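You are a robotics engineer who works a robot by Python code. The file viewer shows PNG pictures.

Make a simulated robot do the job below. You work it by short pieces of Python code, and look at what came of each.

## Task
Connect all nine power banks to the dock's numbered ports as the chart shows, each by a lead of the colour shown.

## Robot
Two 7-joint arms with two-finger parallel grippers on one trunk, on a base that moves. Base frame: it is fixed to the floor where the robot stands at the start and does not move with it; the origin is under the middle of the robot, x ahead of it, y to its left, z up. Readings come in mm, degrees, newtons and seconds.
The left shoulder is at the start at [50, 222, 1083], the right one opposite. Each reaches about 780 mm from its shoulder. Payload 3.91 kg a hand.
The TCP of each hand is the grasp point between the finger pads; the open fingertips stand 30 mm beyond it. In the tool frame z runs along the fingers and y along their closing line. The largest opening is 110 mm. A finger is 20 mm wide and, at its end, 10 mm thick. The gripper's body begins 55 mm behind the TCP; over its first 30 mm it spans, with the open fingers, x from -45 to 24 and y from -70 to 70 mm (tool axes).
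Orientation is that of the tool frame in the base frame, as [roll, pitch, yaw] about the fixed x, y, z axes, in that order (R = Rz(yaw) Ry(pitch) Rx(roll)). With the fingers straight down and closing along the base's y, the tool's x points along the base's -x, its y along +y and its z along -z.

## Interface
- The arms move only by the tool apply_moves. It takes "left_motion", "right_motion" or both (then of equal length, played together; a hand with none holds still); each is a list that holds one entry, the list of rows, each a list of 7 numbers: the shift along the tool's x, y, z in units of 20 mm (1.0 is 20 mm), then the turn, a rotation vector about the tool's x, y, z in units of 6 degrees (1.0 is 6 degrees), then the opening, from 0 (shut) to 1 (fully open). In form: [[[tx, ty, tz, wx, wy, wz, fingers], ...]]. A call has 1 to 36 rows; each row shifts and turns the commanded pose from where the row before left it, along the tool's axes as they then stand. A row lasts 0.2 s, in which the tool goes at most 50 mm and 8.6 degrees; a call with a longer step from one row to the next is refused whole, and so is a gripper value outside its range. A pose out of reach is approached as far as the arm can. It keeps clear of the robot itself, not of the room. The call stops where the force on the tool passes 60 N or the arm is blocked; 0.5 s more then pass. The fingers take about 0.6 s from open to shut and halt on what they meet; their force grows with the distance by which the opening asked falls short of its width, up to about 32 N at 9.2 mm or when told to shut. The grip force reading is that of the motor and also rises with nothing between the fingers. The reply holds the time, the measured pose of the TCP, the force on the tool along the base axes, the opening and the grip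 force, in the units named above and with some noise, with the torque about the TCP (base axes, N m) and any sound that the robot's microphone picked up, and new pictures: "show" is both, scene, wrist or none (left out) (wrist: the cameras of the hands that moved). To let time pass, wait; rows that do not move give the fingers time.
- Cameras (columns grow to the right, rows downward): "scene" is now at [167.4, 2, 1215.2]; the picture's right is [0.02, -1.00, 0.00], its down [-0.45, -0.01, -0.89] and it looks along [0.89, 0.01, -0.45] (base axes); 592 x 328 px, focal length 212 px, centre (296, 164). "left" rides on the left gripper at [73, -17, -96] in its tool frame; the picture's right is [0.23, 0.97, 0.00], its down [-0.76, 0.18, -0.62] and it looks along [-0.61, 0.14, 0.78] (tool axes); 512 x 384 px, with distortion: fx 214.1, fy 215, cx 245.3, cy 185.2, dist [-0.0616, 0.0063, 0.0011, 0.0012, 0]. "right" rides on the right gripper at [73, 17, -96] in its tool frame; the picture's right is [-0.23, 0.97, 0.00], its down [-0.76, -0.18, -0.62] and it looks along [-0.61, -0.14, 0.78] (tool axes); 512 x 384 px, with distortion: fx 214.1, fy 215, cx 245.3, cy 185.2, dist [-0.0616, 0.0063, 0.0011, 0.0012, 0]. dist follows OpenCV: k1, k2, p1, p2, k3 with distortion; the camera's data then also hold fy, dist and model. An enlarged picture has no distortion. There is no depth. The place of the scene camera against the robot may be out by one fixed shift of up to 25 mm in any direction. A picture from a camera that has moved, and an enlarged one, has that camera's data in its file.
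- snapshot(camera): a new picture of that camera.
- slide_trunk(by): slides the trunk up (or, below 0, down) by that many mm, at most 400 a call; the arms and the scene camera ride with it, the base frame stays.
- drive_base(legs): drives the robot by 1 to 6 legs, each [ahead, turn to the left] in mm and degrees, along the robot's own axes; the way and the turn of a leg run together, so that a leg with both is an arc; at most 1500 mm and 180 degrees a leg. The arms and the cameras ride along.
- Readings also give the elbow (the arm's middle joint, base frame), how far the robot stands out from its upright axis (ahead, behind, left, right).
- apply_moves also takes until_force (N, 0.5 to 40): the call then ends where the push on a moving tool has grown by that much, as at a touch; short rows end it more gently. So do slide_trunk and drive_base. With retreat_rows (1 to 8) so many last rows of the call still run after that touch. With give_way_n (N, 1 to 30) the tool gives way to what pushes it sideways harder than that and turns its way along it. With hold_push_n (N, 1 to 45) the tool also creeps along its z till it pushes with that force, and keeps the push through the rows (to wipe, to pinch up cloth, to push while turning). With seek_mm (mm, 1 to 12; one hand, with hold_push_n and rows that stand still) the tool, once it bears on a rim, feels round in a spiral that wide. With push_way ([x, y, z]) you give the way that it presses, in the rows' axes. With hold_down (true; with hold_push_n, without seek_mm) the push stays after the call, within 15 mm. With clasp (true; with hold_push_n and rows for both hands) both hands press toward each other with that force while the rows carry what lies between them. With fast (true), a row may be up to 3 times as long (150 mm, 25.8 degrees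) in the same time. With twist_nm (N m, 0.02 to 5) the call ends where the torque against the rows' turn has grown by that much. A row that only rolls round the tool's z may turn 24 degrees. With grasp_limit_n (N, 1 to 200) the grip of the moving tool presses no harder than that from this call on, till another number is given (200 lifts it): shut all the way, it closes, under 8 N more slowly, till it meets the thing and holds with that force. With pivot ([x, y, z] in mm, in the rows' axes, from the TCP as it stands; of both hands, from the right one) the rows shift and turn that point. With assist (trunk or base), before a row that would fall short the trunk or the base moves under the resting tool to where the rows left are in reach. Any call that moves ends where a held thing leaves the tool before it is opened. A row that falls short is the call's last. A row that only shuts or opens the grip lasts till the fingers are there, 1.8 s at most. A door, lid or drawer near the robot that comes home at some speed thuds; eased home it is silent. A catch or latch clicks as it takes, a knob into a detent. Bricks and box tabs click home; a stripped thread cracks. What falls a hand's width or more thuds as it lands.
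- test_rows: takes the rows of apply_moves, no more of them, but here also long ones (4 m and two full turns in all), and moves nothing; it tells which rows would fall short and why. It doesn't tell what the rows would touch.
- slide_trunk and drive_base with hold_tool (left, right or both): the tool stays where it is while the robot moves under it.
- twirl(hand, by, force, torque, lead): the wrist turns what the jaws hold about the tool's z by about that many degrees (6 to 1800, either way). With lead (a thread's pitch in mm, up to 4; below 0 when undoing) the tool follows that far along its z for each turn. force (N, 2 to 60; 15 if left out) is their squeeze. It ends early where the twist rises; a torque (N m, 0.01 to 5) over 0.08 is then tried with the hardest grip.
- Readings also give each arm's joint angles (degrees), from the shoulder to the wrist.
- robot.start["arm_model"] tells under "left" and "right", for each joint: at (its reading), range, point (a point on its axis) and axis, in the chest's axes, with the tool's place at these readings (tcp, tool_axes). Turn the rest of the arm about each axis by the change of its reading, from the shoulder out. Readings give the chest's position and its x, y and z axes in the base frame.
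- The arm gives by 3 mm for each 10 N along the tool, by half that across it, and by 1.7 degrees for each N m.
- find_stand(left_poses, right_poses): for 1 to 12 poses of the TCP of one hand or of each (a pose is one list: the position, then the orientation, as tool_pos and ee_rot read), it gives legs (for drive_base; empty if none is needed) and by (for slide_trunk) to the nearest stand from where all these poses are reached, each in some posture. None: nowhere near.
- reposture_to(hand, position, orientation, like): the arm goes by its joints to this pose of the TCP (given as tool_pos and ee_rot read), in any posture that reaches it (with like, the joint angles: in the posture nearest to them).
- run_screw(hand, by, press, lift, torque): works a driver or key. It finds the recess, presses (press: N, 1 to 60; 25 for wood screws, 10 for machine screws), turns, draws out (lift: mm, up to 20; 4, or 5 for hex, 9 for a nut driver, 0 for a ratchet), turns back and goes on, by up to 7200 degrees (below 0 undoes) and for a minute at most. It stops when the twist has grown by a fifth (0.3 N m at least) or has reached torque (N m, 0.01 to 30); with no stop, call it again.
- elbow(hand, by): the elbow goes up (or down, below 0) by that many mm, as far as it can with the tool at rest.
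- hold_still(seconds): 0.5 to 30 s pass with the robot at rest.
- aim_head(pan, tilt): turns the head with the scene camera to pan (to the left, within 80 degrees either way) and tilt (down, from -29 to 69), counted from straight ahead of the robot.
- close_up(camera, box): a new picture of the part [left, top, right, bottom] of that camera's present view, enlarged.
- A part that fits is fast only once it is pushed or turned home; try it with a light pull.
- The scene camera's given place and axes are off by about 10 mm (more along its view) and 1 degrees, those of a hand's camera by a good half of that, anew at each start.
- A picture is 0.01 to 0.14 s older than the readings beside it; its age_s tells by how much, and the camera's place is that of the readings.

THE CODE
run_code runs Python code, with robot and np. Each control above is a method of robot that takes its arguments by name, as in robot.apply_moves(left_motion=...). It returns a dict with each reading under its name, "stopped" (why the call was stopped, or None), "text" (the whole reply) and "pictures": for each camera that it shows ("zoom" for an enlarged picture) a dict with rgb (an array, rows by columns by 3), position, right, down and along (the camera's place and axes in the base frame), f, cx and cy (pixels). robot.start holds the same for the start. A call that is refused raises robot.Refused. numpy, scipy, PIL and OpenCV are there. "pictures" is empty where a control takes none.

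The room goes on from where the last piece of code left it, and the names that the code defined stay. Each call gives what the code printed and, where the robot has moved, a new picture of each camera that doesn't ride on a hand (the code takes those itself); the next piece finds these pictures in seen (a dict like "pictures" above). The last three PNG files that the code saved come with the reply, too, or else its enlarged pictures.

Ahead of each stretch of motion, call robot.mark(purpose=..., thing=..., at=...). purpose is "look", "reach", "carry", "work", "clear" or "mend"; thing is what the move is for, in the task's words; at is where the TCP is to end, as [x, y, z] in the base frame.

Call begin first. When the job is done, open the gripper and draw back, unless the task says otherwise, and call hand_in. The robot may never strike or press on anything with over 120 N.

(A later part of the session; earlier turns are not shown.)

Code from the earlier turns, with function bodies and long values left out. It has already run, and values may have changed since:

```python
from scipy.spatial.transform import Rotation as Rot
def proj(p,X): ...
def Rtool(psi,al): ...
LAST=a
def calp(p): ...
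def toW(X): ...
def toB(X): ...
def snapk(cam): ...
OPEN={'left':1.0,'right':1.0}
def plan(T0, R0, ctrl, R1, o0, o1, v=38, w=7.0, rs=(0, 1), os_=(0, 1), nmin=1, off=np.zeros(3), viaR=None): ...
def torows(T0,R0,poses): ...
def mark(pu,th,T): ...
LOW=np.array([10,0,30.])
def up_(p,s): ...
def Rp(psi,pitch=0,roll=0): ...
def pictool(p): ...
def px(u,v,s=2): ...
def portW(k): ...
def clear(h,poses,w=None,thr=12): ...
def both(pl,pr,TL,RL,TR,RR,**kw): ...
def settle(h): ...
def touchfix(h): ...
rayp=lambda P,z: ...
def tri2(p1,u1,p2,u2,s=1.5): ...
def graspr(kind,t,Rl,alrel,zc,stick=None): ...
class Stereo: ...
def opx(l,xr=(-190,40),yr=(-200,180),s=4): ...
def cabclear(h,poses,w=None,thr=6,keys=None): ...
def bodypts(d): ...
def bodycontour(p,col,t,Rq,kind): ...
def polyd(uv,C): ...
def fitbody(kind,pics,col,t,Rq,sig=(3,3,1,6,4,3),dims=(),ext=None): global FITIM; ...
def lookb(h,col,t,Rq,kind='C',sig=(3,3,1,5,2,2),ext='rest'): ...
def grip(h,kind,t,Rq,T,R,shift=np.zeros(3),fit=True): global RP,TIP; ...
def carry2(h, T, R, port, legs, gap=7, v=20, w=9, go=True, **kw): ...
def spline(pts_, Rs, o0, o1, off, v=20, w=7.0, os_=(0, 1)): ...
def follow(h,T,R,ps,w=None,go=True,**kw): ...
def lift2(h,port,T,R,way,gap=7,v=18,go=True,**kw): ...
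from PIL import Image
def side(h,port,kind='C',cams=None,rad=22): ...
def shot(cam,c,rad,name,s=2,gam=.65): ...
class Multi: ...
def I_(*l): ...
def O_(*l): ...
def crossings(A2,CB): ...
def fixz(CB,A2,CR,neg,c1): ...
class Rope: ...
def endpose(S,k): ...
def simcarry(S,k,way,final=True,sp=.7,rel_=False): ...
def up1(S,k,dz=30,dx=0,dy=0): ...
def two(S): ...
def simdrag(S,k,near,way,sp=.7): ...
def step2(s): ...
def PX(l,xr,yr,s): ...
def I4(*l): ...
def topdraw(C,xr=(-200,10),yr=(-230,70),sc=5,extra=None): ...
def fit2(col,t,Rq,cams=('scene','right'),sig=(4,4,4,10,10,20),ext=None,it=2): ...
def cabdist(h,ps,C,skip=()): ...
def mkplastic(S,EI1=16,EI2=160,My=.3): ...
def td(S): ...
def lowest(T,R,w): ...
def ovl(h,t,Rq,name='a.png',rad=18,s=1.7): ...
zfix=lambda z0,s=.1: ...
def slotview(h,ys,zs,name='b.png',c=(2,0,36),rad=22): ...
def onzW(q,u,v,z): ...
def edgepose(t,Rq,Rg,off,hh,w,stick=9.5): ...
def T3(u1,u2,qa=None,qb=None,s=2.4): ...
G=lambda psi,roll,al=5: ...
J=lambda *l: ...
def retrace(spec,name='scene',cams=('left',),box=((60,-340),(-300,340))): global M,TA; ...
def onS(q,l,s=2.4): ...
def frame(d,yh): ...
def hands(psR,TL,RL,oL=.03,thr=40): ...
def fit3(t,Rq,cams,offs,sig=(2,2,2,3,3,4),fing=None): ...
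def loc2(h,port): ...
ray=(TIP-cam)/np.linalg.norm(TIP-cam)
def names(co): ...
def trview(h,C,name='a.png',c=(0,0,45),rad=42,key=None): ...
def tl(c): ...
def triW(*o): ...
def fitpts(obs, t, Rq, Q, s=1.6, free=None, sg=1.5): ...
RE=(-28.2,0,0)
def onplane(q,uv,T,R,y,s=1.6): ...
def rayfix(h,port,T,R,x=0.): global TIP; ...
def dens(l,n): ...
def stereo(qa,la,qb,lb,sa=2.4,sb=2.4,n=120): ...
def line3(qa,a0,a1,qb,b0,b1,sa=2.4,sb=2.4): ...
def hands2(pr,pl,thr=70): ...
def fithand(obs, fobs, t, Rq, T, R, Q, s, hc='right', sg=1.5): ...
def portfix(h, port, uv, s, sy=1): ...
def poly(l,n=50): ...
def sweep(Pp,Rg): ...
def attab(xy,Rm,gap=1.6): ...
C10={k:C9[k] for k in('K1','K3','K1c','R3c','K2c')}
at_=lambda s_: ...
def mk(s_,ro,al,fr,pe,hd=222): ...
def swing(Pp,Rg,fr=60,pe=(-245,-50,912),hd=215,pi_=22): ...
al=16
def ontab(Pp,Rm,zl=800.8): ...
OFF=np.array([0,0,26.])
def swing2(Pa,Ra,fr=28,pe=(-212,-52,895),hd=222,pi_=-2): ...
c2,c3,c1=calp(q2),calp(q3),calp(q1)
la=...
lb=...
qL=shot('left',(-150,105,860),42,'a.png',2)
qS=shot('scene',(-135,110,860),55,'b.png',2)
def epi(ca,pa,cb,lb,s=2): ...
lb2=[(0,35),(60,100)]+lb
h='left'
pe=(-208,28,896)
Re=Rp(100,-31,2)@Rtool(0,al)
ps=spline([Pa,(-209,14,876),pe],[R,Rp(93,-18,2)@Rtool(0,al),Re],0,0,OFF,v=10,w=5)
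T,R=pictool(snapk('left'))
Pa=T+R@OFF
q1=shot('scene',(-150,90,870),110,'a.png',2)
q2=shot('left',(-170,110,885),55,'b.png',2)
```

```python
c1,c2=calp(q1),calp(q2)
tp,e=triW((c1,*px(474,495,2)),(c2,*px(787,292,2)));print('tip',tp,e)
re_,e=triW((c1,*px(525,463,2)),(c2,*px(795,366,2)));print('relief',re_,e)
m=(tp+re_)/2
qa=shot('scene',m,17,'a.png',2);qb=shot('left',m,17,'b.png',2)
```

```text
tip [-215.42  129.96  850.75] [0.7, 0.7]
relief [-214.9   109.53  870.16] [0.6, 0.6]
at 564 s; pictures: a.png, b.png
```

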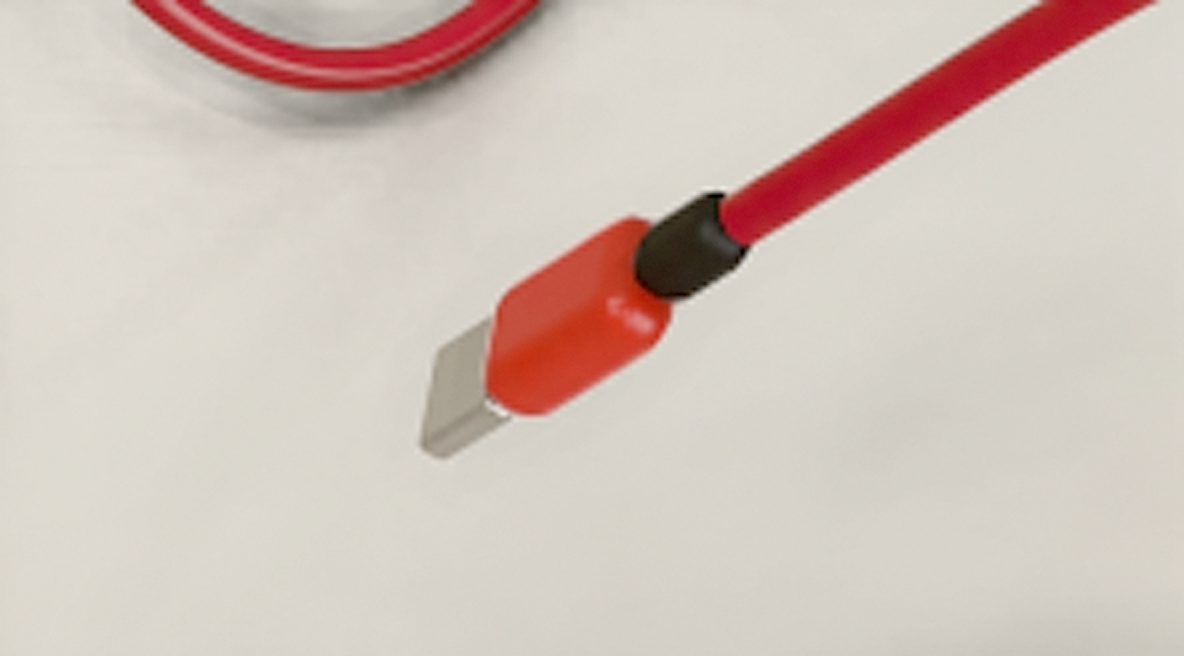

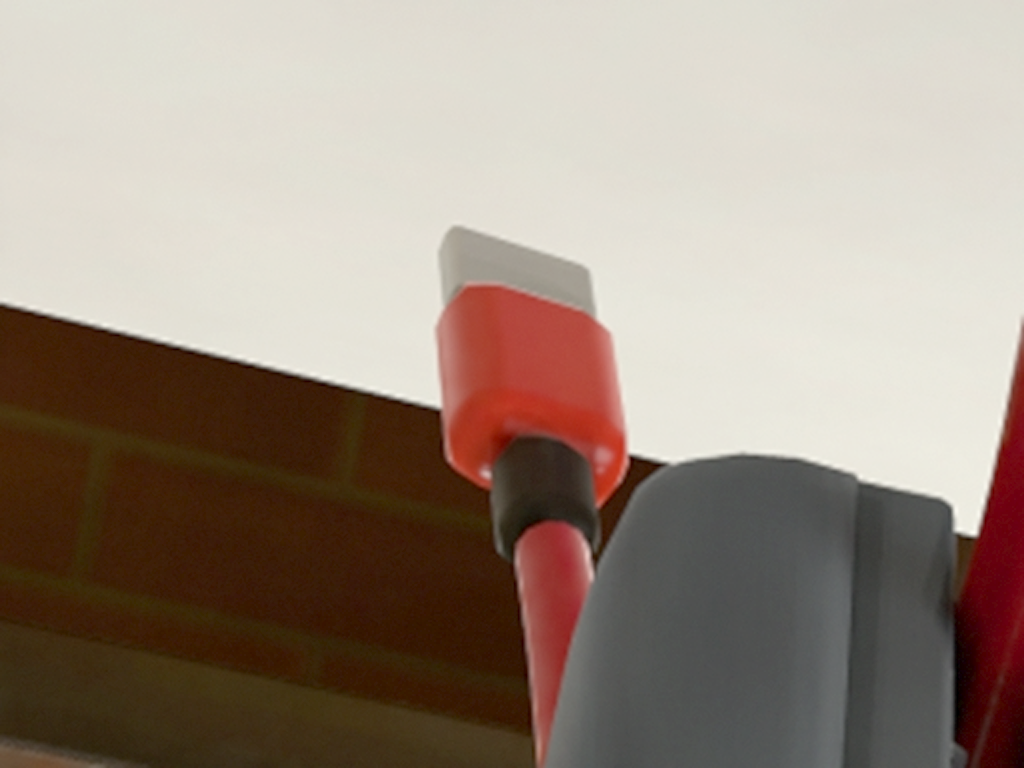

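```python
Q={'scene':calp(qa),'left':calp(qb)}
obs={'scene':[((0,-3.6,1.2),(440,346)),((0,3.6,1.2),(421,437)),((-28.2,0,0),(733,224))],'left':[((0,-3.6,1.2),(455,228)),((0,3.6,1.2),(586,268)),((-28.2,0,0),(553,545))]}
t,Rq,sh=fitpts(obs,tp,Rp(91,43,0),Q,2,free='left')
print({k:v for k,v in LAST.items() if 'joint' in k or 'chest' in k})
print(OPEN,LOW,RE)
```

```text
tip [-215.66  129.25  851.77] [90.47 46.12  3.44] shift [-0.24 -2.03 -1.39] res px [ 2.9  1.7  3.3  1.9 -5.5 -3.3 -0.7  2.7 -2.6  2.3  2.8 -4.4]
{'left_joint angles': [92.7, -22.3, -123.0, 53.2, -72.5, 111.6, -10.5], 'right_joint angles': [116.7, 47.0, -117.0, 100.4, -88.7, 68.1, -127.8], "left joints allow a turn about the tool's z of": [160.0, -180.0], 'chest position': [323.0, -233.7, 1155.0], 'chest axes': [[0.8476, 0.5307, 0.0], [-0.5307, 0.8476, 0.0002], [0.0001, -0.0002, 1.0]]}
{'left': 0.0, 'right': 0.2} [10.  0. 30.] (-28.2, 0, 0)
at 564 s; pictures: none, as the robot has not moved
```

```python
T,R=pictool(snapk('left'));Pa=T+R@OFF
TR,RR=pictool(snapk('right'));print(TR,toW(np.array(LAST['chest position'])))
def hang(pe,hd,pi_,ro):
    Rl=Rp(hd,pi_,ro);d=Rl@Rp(-6,6,0)[:,0];ps_=np.degrees(np.arctan2(d[1],d[0]));th0=-np.degrees(np.arcsin(d[2]))
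    the=np.interp(th0,[-25,5,20],[45,59,66]);ch=the-(the-th0)/2.55;L=np.interp(th0,[-25,20],[87.7,90])
    re=np.array(pe)+Rp(ps_,ch,0)[:,0]*L;Rq=Rp(ps_,the,3+ro*.8);return re+Rq[:,0]*28.2,Rq
def swing3(pe,hd,pi_,ro=0,pm=2):
    return spline([Pa,(-222,0,900),(-224,-26,902),pe],[R,Rp(140,-10,2)@Rtool(0,al),Rp(195,pm,ro/2)@Rtool(0,al),Rp(hd,pi_,ro)@Rtool(0,al)],0,0,OFF,v=14,w=6.5)
for pe,hd,pi_ in [((-208,-50,900),250,-15),((-208,-50,900),265,-20),((-208,-50,900),265,-30),((-205,-55,900),280,-28)]:
    ps=swing3(pe,hd,pi_);print('=====',hd,pi_,robot.test_rows(left_motion=[torows(T,R,ps)])['text'][:260]);clear('left',ps);cabdist('left',ps,C10);hands2([(TR,RR,.2)],ps)
    t_,Rq_=hang(pe,hd,pi_,0);Tg,Rg=graspr('C',t_,Rq_,20,-7.5,9.3);print(t_.round(),Tg.round());hands([(Tg,Rg,.2)],*ps[-1][:2],thr=60)
```

```text
[ -88.37 -207.51 1021.74] [-604.96   19.17 1155.  ]
===== 250 -15 every row is in reach
clearance {} of 24
cables {}
hand gap [5, 4, 1, 4, 5, 8, 22, 36, 46, 56, 68, 80, 91, 93, 96, 98, 98, 100, 104, 109, 114, 120, 125, 127]
[-250. -135.  835.] [-251. -136.  873.]
hands {('cam', 'hous'): (59.4, 0)}
===== 265 -20 every row is in reach
clearance {} of 26
cables {}
hand gap [5, 4, 1, 3, 5, 8, 21, 36, 45, 55, 67, 79, 90, 93, 97, 100, 101, 104, 110, 117, 124, 130, 137, 142, 145, 146]
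[-227. -146.  841.] [-228. -146.  879.]
hands {}
===== 265 -30 every row is in reach
clearance {} of 27
cables {}
hand gap [5, 5, 2, 2, 5, 8, 19, 34, 43, 53, 64, 75, 87, 92, 95, 100, 102, 106, 113, 121, 129, 136, 143, 149, 155, 157, 159]
[-229. -151.  852.] [-229. -148.  890.]
hands {}
===== 280 -28 every row is in reach
clearance {} of 29
cables {}
hand gap [5, 5, 2, 1, 5, 8, 17, 33, 42, 51, 62, 73, 85, 91, 95, 99, 102, 105, 111, 118, 125, 132, 139, 145, 151, 153, 154, 155, 156]
[-199. -157.  850.] [-200. -155.  888.]
hands {}
at 564 s; pictures: scene
```

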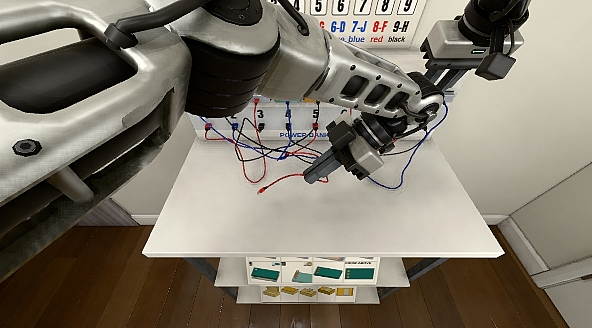

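```python
hands([(TR,RR,.2)],T,R,thr=60)
print(T-R[:,2]*190, TR+RR@[86,20,-106])
shot('scene',(-175,-150,1070),110,'a.png',2)
p=snapk('right');Image.fromarray(up_(p,2)).save('b.png')
print(LAST['right_force'],LAST['left_force'],toW(np.array(LAST['left_elbow'])) if 'left_elbow' in LAST else list(LAST))
```

```text
hands {('body', 'wrist'): (5.8, 0), ('cam', 'wrist'): (9.7, 0), ('wrist', 'wrist'): (41.2, 0), ('fing', 'wrist'): (23.1, 0)}
[-176.27 -127.56 1045.12] [-204.64 -187.82 1093.34]
[-0.4, 0.0, 0.8] [0.3, -0.5, -1.0] [-286.38  116.37 1156.9 ]
at 564 s; pictures: a.png, b.png
```

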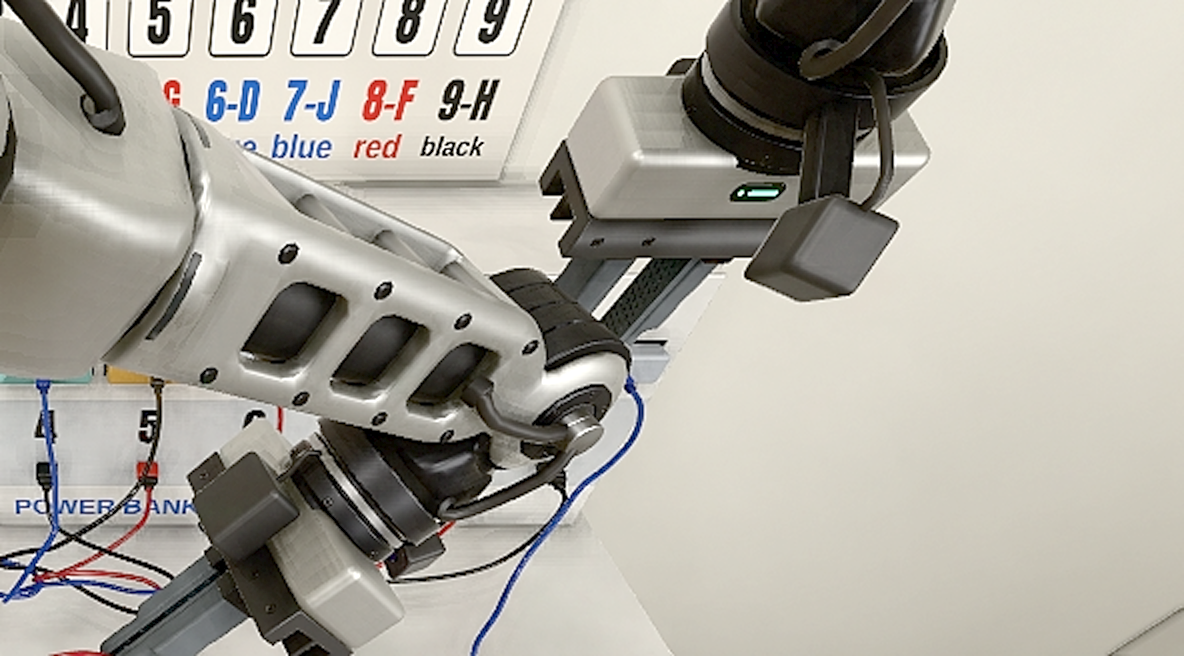

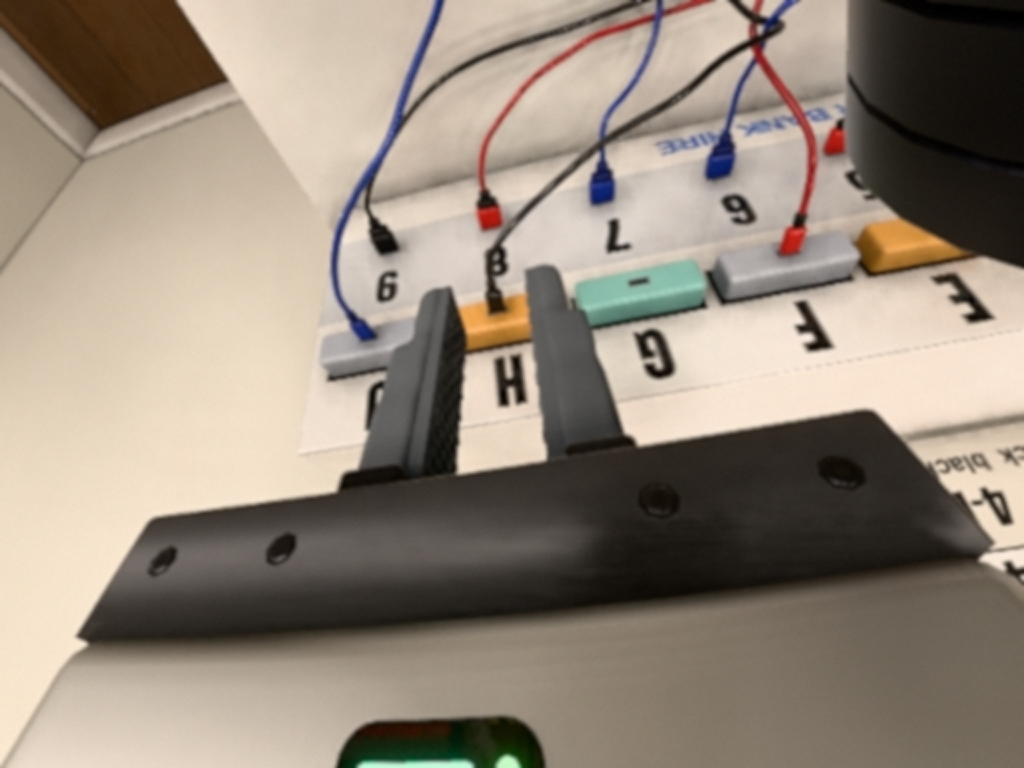

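```python
pe=(-208,-50,900);hd,pi_=265,-30
pl=spline([Pa,(-217,14,903),(-223,-6,904),(-223,-28,903),pe],[R,Rp(112,-14,2)@Rtool(0,al),Rp(150,-2,2)@Rtool(0,al),Rp(198,0,0)@Rtool(0,al),Rp(hd,pi_,0)@Rtool(0,al)],0,0,OFF,v=14,w=6.5)
t_,Rq_=hang(pe,hd,pi_,0);Tg,Rg=graspr('C',t_,Rq_,20,-7.5,9.3);Tp=Tg-Rg[:,2]*58
for v_,w_ in [(10,4.4)]:
    pr=spline([TR,(-105,-240,1026),(-165,-250,1010),(-220,-208,975),Tp],[RR,Rtool(-8,14),Rtool(-40,0),Rtool(-78,-16),Rg],.2,.25,np.zeros(3),v=v_,w=w_)
print(len(pl),len(pr));hands2(pr,pl);clear('left',pl);cabdist('left',pl,C10);clear('right',pr);cabdist('right',pr,C10)
N=max(len(pl),len(pr));a=robot.test_rows(left_motion=[torows(T,R,pl+[pl[-1]]*(N-len(pl)))],right_motion=[torows(TR,RR,pr+[pr[-1]]*(N-len(pr)))]);print(a['text'])
# the right hand's later way: grasp, then to G
TIPs=Rg.T@(t_-Tg);RPs=Rg.T@Rq_;print(TIPs)
P=portW('G');R1=RPs.T;T1=P+[-8,0,0]-R1@TIPs
p2=spline([t_,(-190,-165,890),(-100,-160,935),P+[-8,0,0]],[Rg,Rp(290,25,0)@R1,Rp(340,5,0)@R1,R1],0,0,TIPs,v=25,w=8)
a=robot.test_rows(right_motion=[torows(TR,RR,pr[3::4]+[pr[-1],(Tg,Rg,.2)]+p2)]);print(a['text'])
```

```text
27 27
hand gap [7, 9, 23, 41, 48, 51, 57, 67, 82, 98, 103, 100, 95, 89, 83, 81, 87, 93, 99, 106, 113, 121, 115, 109, 104, 98, 92]
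clearance {} of 27
cables {}
clearance {} of 27
cables {}
every row is in reach
[-18.96  -0.    32.56]
right hand would fall short: row 8, 9, 10, 11, 12, 13, 14, 15, 16, 17, 18, 19, 20, 21, 22, 23, 24, 25, 26 (row 8: the arm would meet the other arm; short by 48.0 mm and 0.0 degrees; the last pose is in reach with the trunk moved by -50.0 mm; with assist the robot looks for a place from which the rows are in reach)
at 564 s; pictures: scene
```

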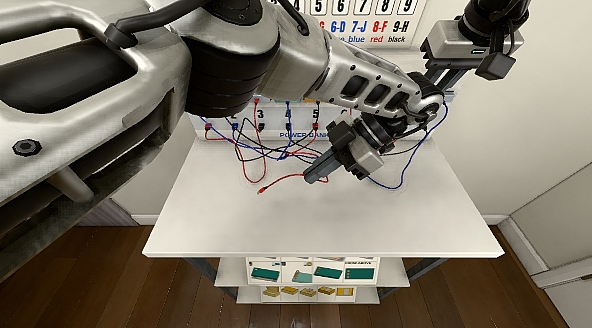

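```python
Tl,Rl=pl[-1][:2]
A=pr[3::4]+[pr[-1],(Tg,Rg,.2),(Tg,Rg,.2)]+p2
B=pl[3::4]+[pl[-1],pl[-1],(Tl-Rl[:,2]*100,Rl,.2)];B+= [B[-1]]*(len(A)-len(B))
a=robot.test_rows(left_motion=[torows(T,R,B)],right_motion=[torows(TR,RR,A)]);print(a['text'])
```

```text
every row is in reach
at 564 s; pictures: scene
```

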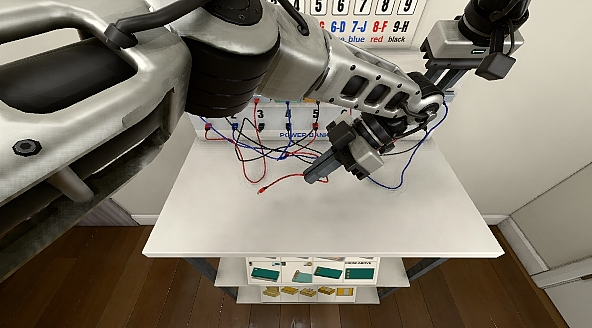

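```python
THING='red lead of port 5'
mark('carry',THING+' round to the right hand',pl[-1][0])
a=both(pl,pr,T,R,TR,RR,until_force=5)
print(a['stopped']);settle('left');settle('right')
TL,RL=pictool(snapk('left'));TR,RR=pictool(snapk('right'));print(TL+RL@OFF,TR)
q1=shot('scene',(-190,-90,870),120,'a.png',2)
q2=shot('right',t_+[0,10,10],45,'b.png',2)
q3=shot('left',t_+[0,10,10],50,'c.png',2)
```

```text
left t=573.6 TCP [-204.6  -27.3  914.7] psi -95.2 al 45.8 roll 0.2 F [-0.3  0.2 -0.3] grip 2.1 32.0 q [97, 24, -120, 101, -50, 24, 129] | 
right t=573.6 TCP [-236.6 -170.9  945. ] psi -103.4 al -25.4 roll 1.9 F [ 0.5 -0.4  0.4] grip 26.7 0.0 q [111, 68, -123, 127, -83, 50, -24] | 
None
[-206.89  -47.55  899.28] [-237.64 -172.2   944.49]
at 575 s; pictures: scene, a.png, b.png, c.png
```

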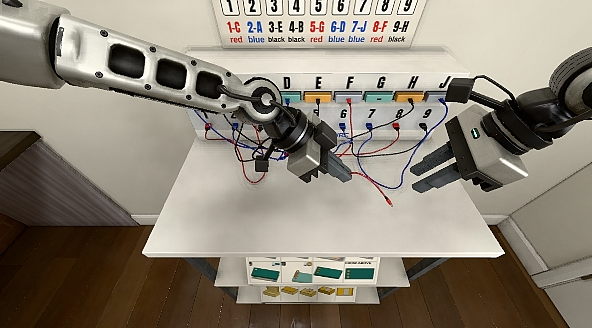

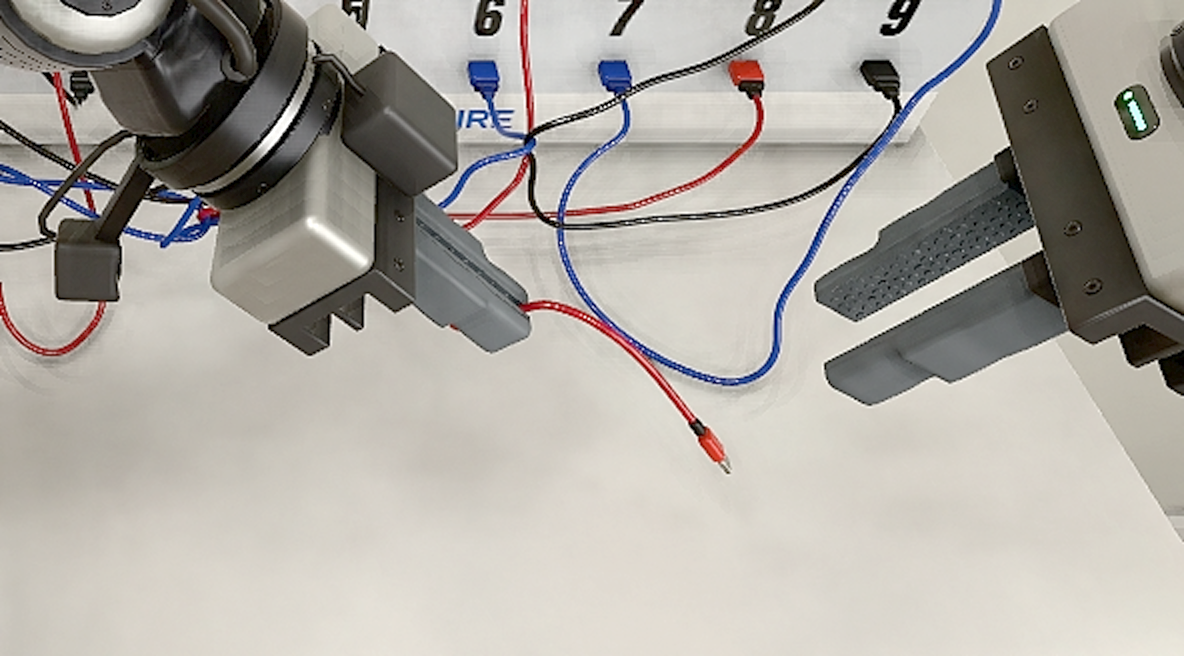

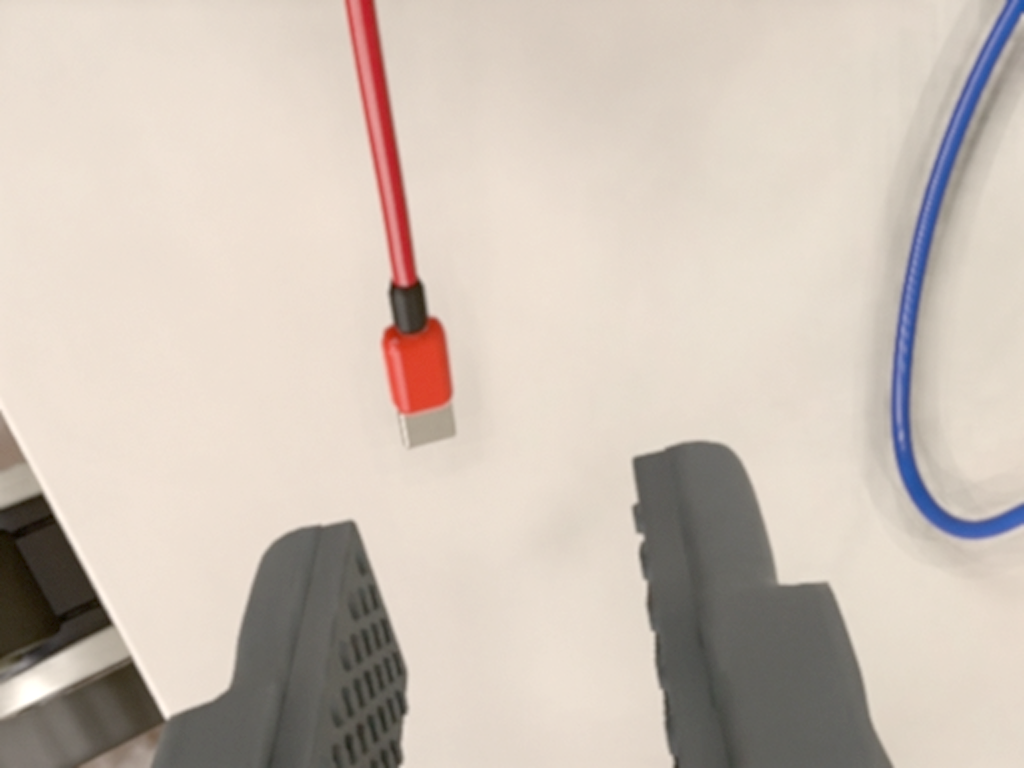

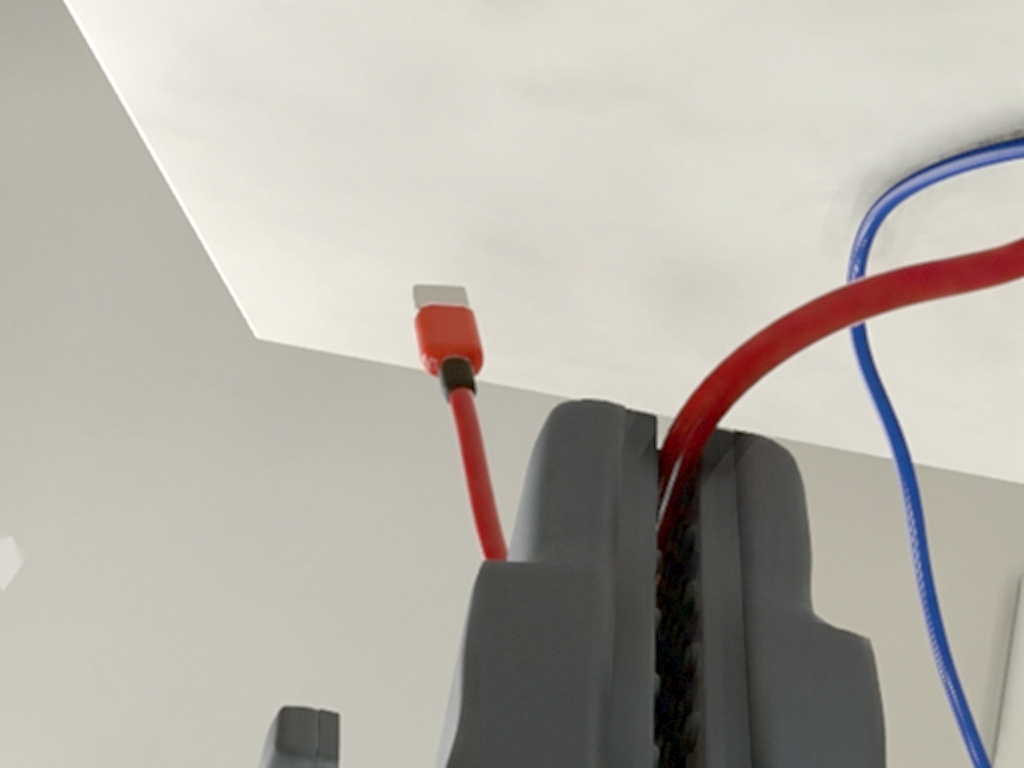

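```python
c1,c2,c3=calp(q1),calp(q2),calp(q3)
tp,e=triW((c1,*px(727,471,2)),(c2,*px(430,442,2)),(c3,*px(440,287,2)));print('tip',tp,e)
re_,e=triW((c1,*px(694,423,2)),(c2,*px(405,285,2)),(c3,*px(460,392,2)));print('relief',re_,e)
m=(tp+re_)/2
qa=shot('scene',m,17,'a.png',2);qb=shot('right',m,17,'b.png',2);qc=shot('left',m,17,'c.png',2)
```

```text
tip [-243.8  -140.17  847.45] [1.8, 0.8, 1.4]
relief [-235.42 -122.01  868.68] [1.0, 0.5, 0.8]
at 575 s; pictures: a.png, b.png, c.png
```

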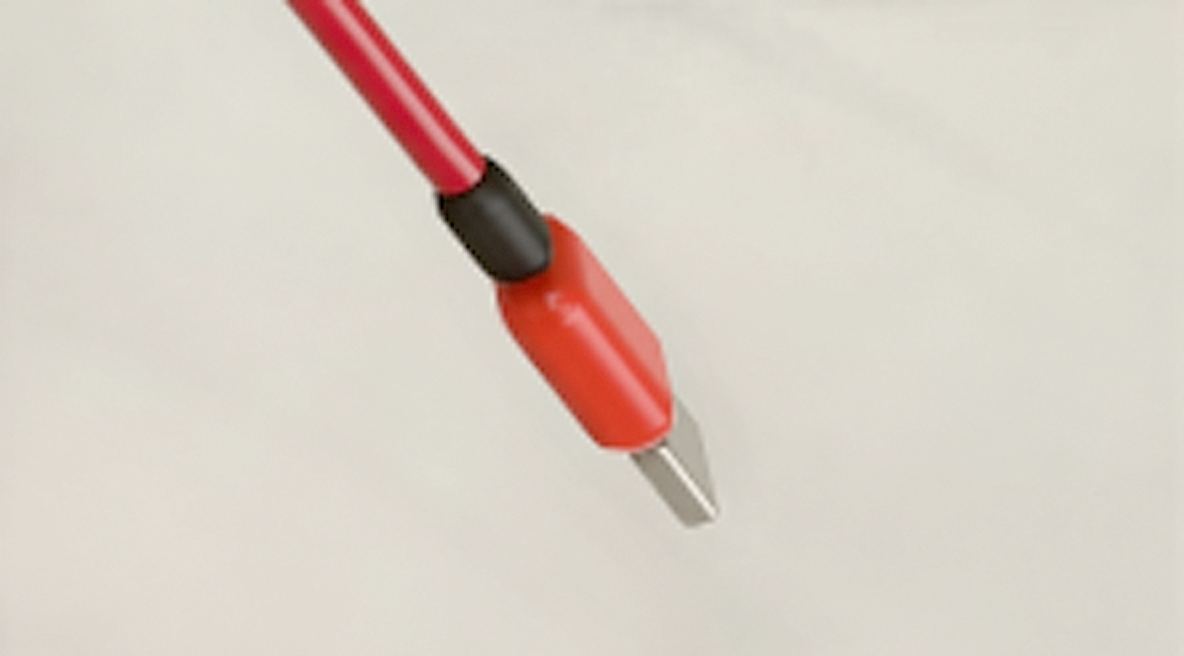

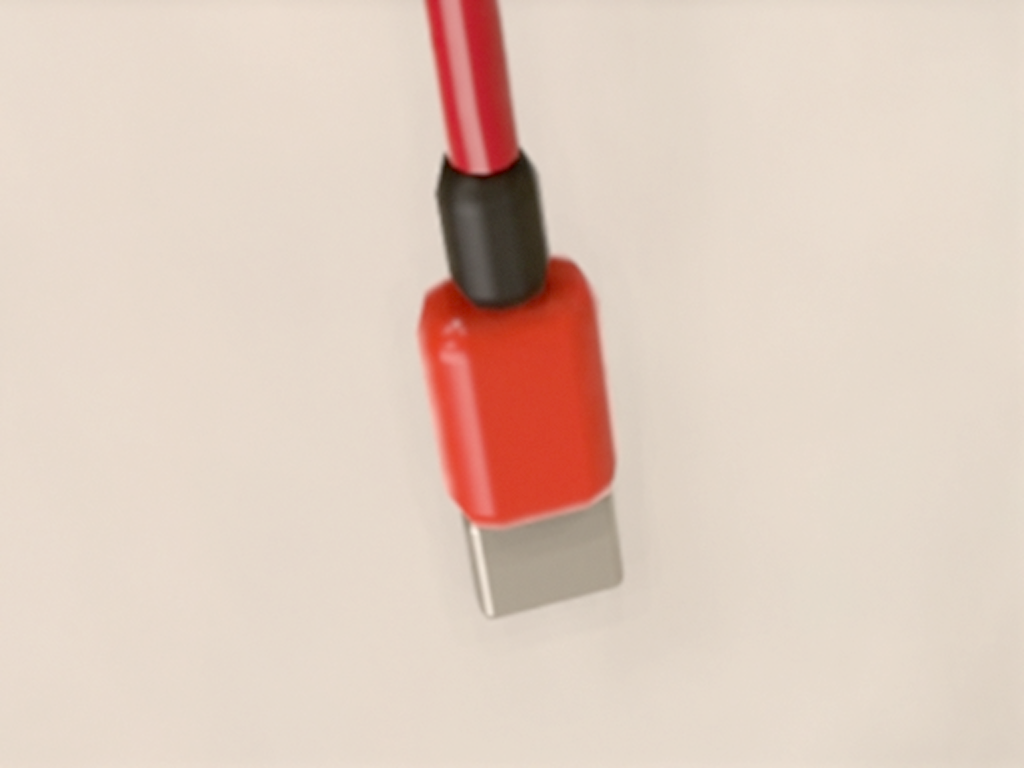

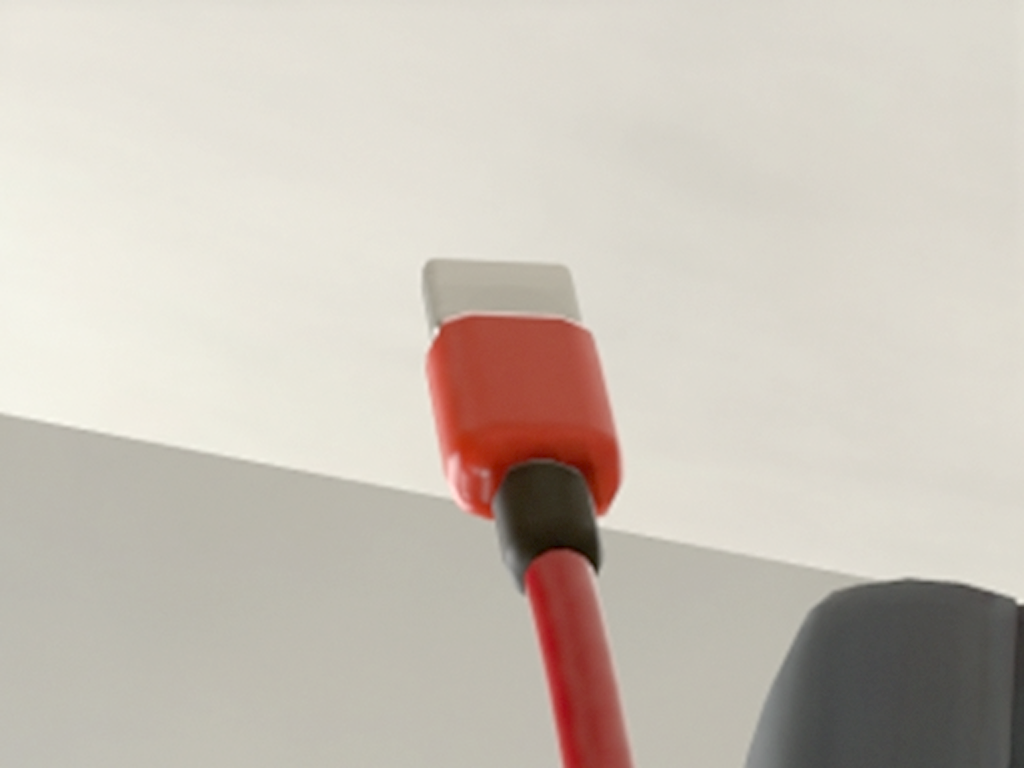

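```python
Q={'scene':calp(qa),'right':calp(qb),'left':calp(qc)}
obs={'scene':[((0,-3.5,1.2),(718,516)),((0,-3.5,-1.2),(690,527)),((0,3.4,1.25),(703,436)),(RE,(462,174))],
 'right':[((0,-3.5,1.2),(494,617)),((0,3.8,1.0),(622,580)),(RE,(484,152))]}
t,Rq,sh=fitpts(obs,tp,Rp(245,46,0),Q,2,free='right')
obs2={'left':[((0,-3.5,1.2),(432,259)),((0,3.7,1.1),(567,265)),(RE,(556,574))],'right':obs['right']}
fitpts(obs2,tp,Rp(245,46,0),Q,2,free='right')
fitpts({'scene':obs['scene'],'left':obs2['left']},tp,Rp(245,46,0),Q,2,free='left')
h='right';T,R=TR,RR
Tg,Rg=graspr('C',t+sh,Rq,19,-7.5,9.3);print(Tg,Rg.T@(t+sh-Tg))
Tp=Tg-Rg[:,2]*22
ps=plan(T,R,[Tp-Rg[:,2]*14,Tp],Rg,OPEN[h],.22,v=14,w=5)
hands(ps+[(Tg,Rg,.22)],TL,RL,thr=70);print(robot.test_rows(right_motion=[torows(T,R,ps+[(Tg,Rg,.22)])])['text'])
```

```text
tip [-244.52 -138.43  849.5 ] [-115.57   44.82  -20.31] shift [ 1.22 -1.82  0.7 ] res px [ 2.5 -2.1 -2.4 -0.5  0.1 -2.1  0.1  4.4 -1.5 -0.8 -1.8 -0.5  2.7  0.9]
tip [-242.68 -136.76  849.07] [-115.37   48.42  -18.39] shift [-0.03 -3.34  3.93] res px [ 0.2  3.5 -0.9  3.   0.5 -5.3 -1.3 -4.  -0.3 -3.7  1.2  6.1]
tip [-245.46 -137.27  850.98] [-115.87   47.65  -20.89] shift [ 2.86  2.29 -1.25] res px [ 0.1 -1.1 -5.3  0.  -3.1 -1.6  7.7  2.3 -1.2  5.  -1.7  2.   2.1 -6.3]
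[-233.9  -139.99  886.35] [-19.12   0.    32.09]
hands {}
every row is in reach
at 575 s; pictures: scene
```

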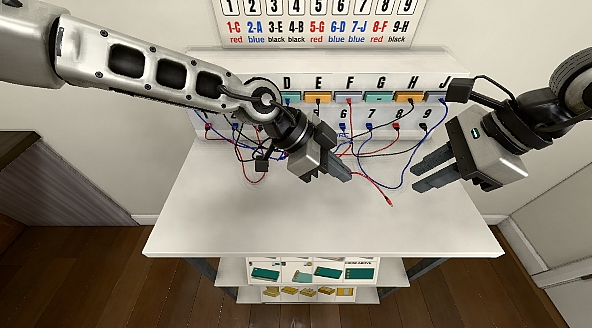

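```python
Rq=Rp(-115.6,46.3,-20);Tg,Rg=graspr('C',t+sh,Rq,19,-7.5,9.3);Tp=Tg-Rg[:,2]*22
ps=plan(T,R,[Tp-Rg[:,2]*14,Tp],Rg,OPEN[h],.22,v=14,w=5)
THING='red plug of port 5'
mark('reach',THING,Tg)
a=follow(h,T,R,ps)
T,R=pictool(snapk(h));print(T-Tp)
m=t+Rq@[-13,0,0]
qa=shot('scene',m+Rq@[0,0,8],26,'a.png',2);qb=shot('right',m,19,'b.png',2);qc=shot('left',m+Rq@[0,0,8],26,'c.png',2)
```

```text
clearance {} of 4
right t=575.8 TCP [-231.8 -151.4  905.8] psi -101.3 al -29.5 roll -13.2 F [-0.1  0.3  0.8] grip 23.7 0.1 q [100, 60, -120, 113, -63, 50, -39] | 
[-0.92  0.78  0.21]
at 576 s; pictures: scene, a.png, b.png, c.png
```

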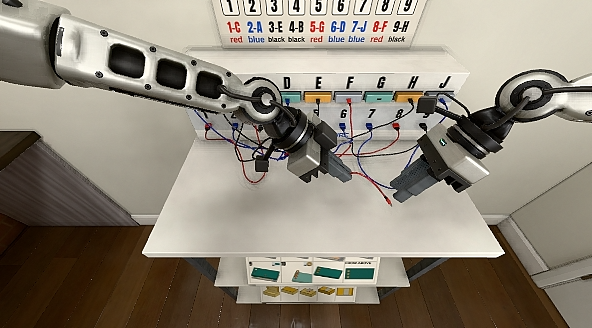

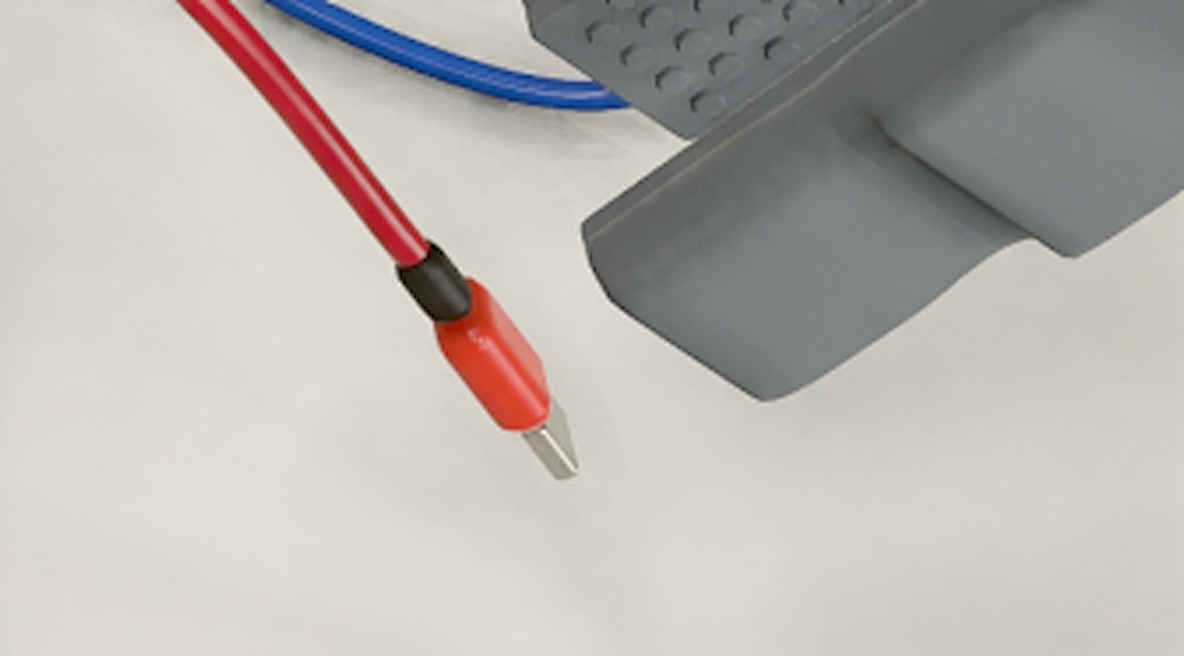

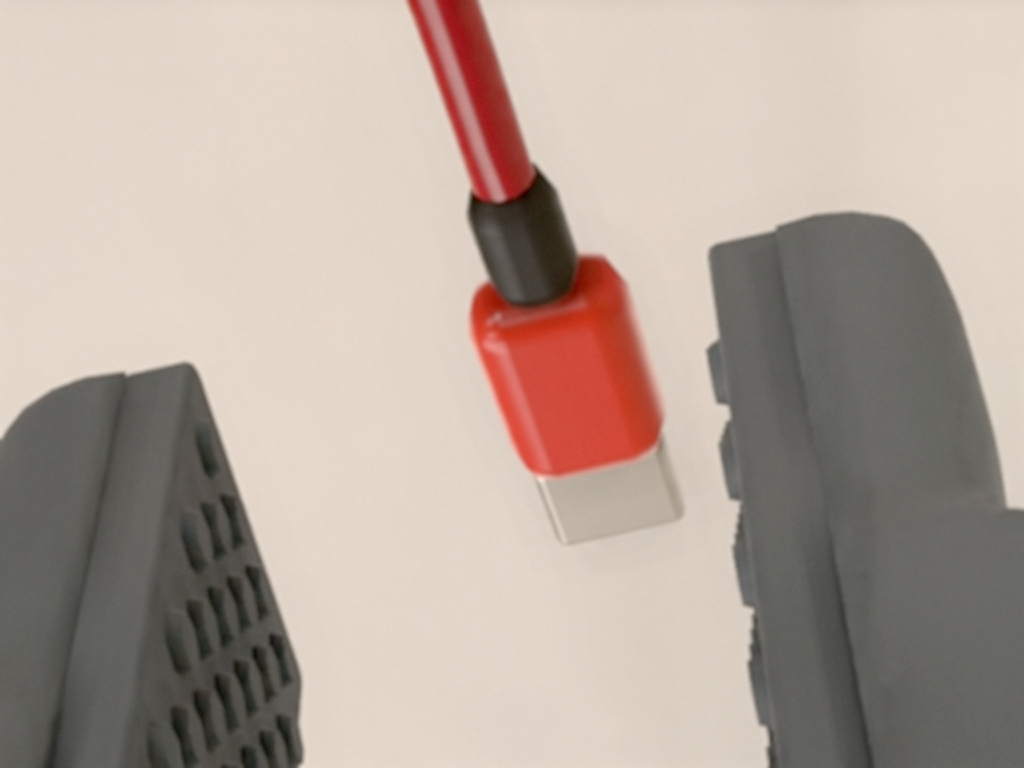

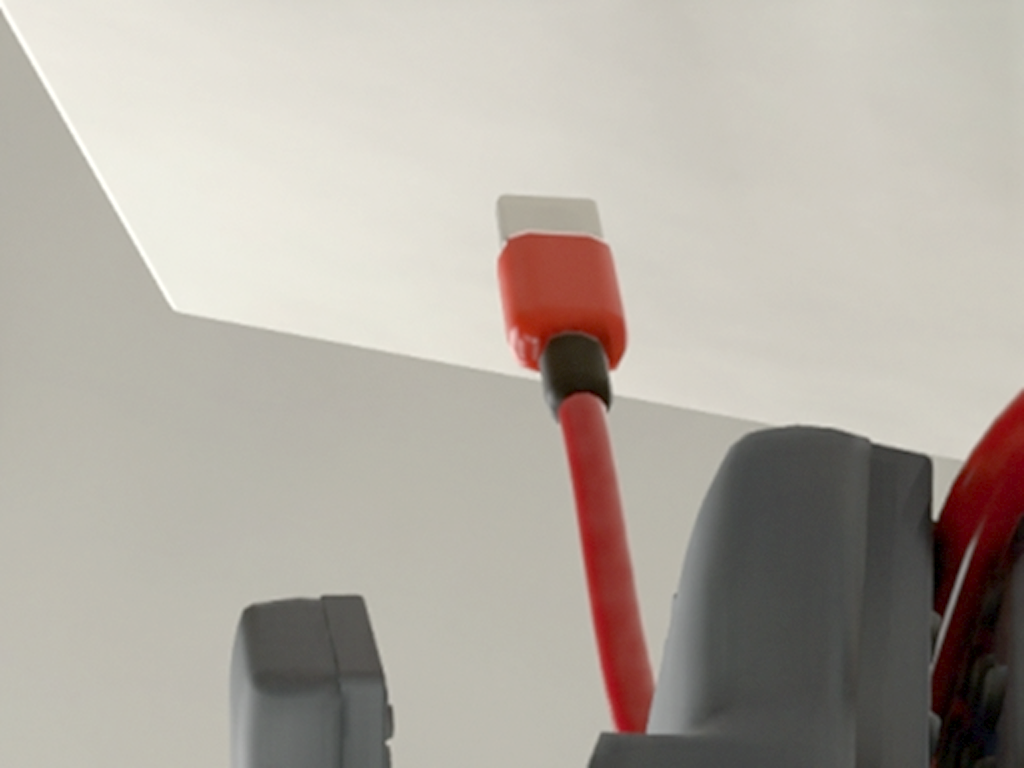

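```python
Q={'scene':calp(qa),'right':calp(qb),'left':calp(qc)}
obs={'scene':[((0,-3.5,1.2),(578,471)),((0,-3.5,-1.2),(560,479)),((0,3.4,1.25),(568,419)),(RE,(412,252))],
 'right':[((0,-3.8,1.0),(563,544)),((0,3.8,1.0),(682,516)),(RE,(503,183))]}
w_=LAST['right_grip_width']/2
for pt in [(9,-w_,30),(9,w_,30),(-9,w_,30),(10,-w_,30),(10,w_,30),(-10,w_,30)]:
    print(pt,(proj(Q['scene'],toB(T+R@np.array(pt)))[0]+.5)*2,(proj(Q['right'],toB(T+R@np.array(pt)))[0]+.5)*2)
t1,Rq1,sh1=fitpts(obs,t,Rq,Q,2,free='right');print(t1+sh1)
fobs={'scene':[((9,-w_,30),(582,226)),((9,w_,30),(531,37)),((-9,w_,30),(690,140))]}
t2,Rq2=fithand(obs,fobs,t,Rq,T,R,Q,2);print(t2)
print(R.T@(t1+sh1-T),R.T@(t2-T))
```

```text
(9, -11.85, 30) [578.29 239.62] [214.68 365.94]
(9, 11.85, 30) [533.49  62.53] [692.45 259.85]
(-9, 11.85, 30) [681.91 162.  ] [758.68 573.21]
(10, -11.85, 30) [569.59 233.85] [208.63 347.98]
(10, 11.85, 30) [525.18  56.96] [688.44 240.91]
(-10, 11.85, 30) [690.09 167.49] [762.06 589.22]
tip [-241.81 -138.74  847.19] [-112.94   46.06  -18.31] shift [ 0.7  -0.55  0.09] res px [ 1.5 -1.1 -1.9 -0.5 -0.5 -2.1  1.   3.4 -1.4  0.1 -0.7 -0.3  1.6  0.1]
[-241.1  -139.29  847.28]
tip [-241.32 -139.12  846.51] [-112.66   45.49  -18.12] shift [-0.69 -0.07 -1.96] res px [ 1.5 -1.6 -1.9 -0.9 -0.5 -2.5 -0.3  3.8 -1.2 -0.2 -1.5 -0.3  2.   1.3  0.1 -3.   3.1  3.2 -2.   1.6]
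[-242.01 -139.18  844.55]
[-19.99   3.26  56.37] [-21.46   3.01  58.83]
at 576 s; pictures: none, as the robot has not moved
```

```python
t=.35*(t1+sh1)+.65*t2;Rq=Rp(-112.8,46,-18.5)
Tg,Rg=graspr('C',t+Rq@[-.7,0,.4],Rq,19,-7.5,9.3)
ps=plan(T,R,[Tg-Rg[:,2]*12,Tg],Rg,OPEN[h],.18,v=9,w=5)
a=follow(h,T,R,ps)
T,R=pictool(snapk(h));print(T-Tg,R.T@(t-T))
m=t+Rq@[-13,0,0]
qa=shot('scene',m,20,'a.png',2);qb=shot('right',m,15,'b.png',2);qc=shot('left',m,20,'c.png',2)
```

```text
clearance {} of 4
right t=576.9 TCP [-231.9 -138.1  881.9] psi -99.2 al -28.4 roll -13.1 F [-0.3 -0.4  0.2] grip 19.7 0.1 q [97, 56, -120, 111, -65, 48, -39] | 
[ 2.37  0.   -1.48] [-19.48  -2.36  31.76]
at 577 s; pictures: scene, a.png, b.png, c.png
```

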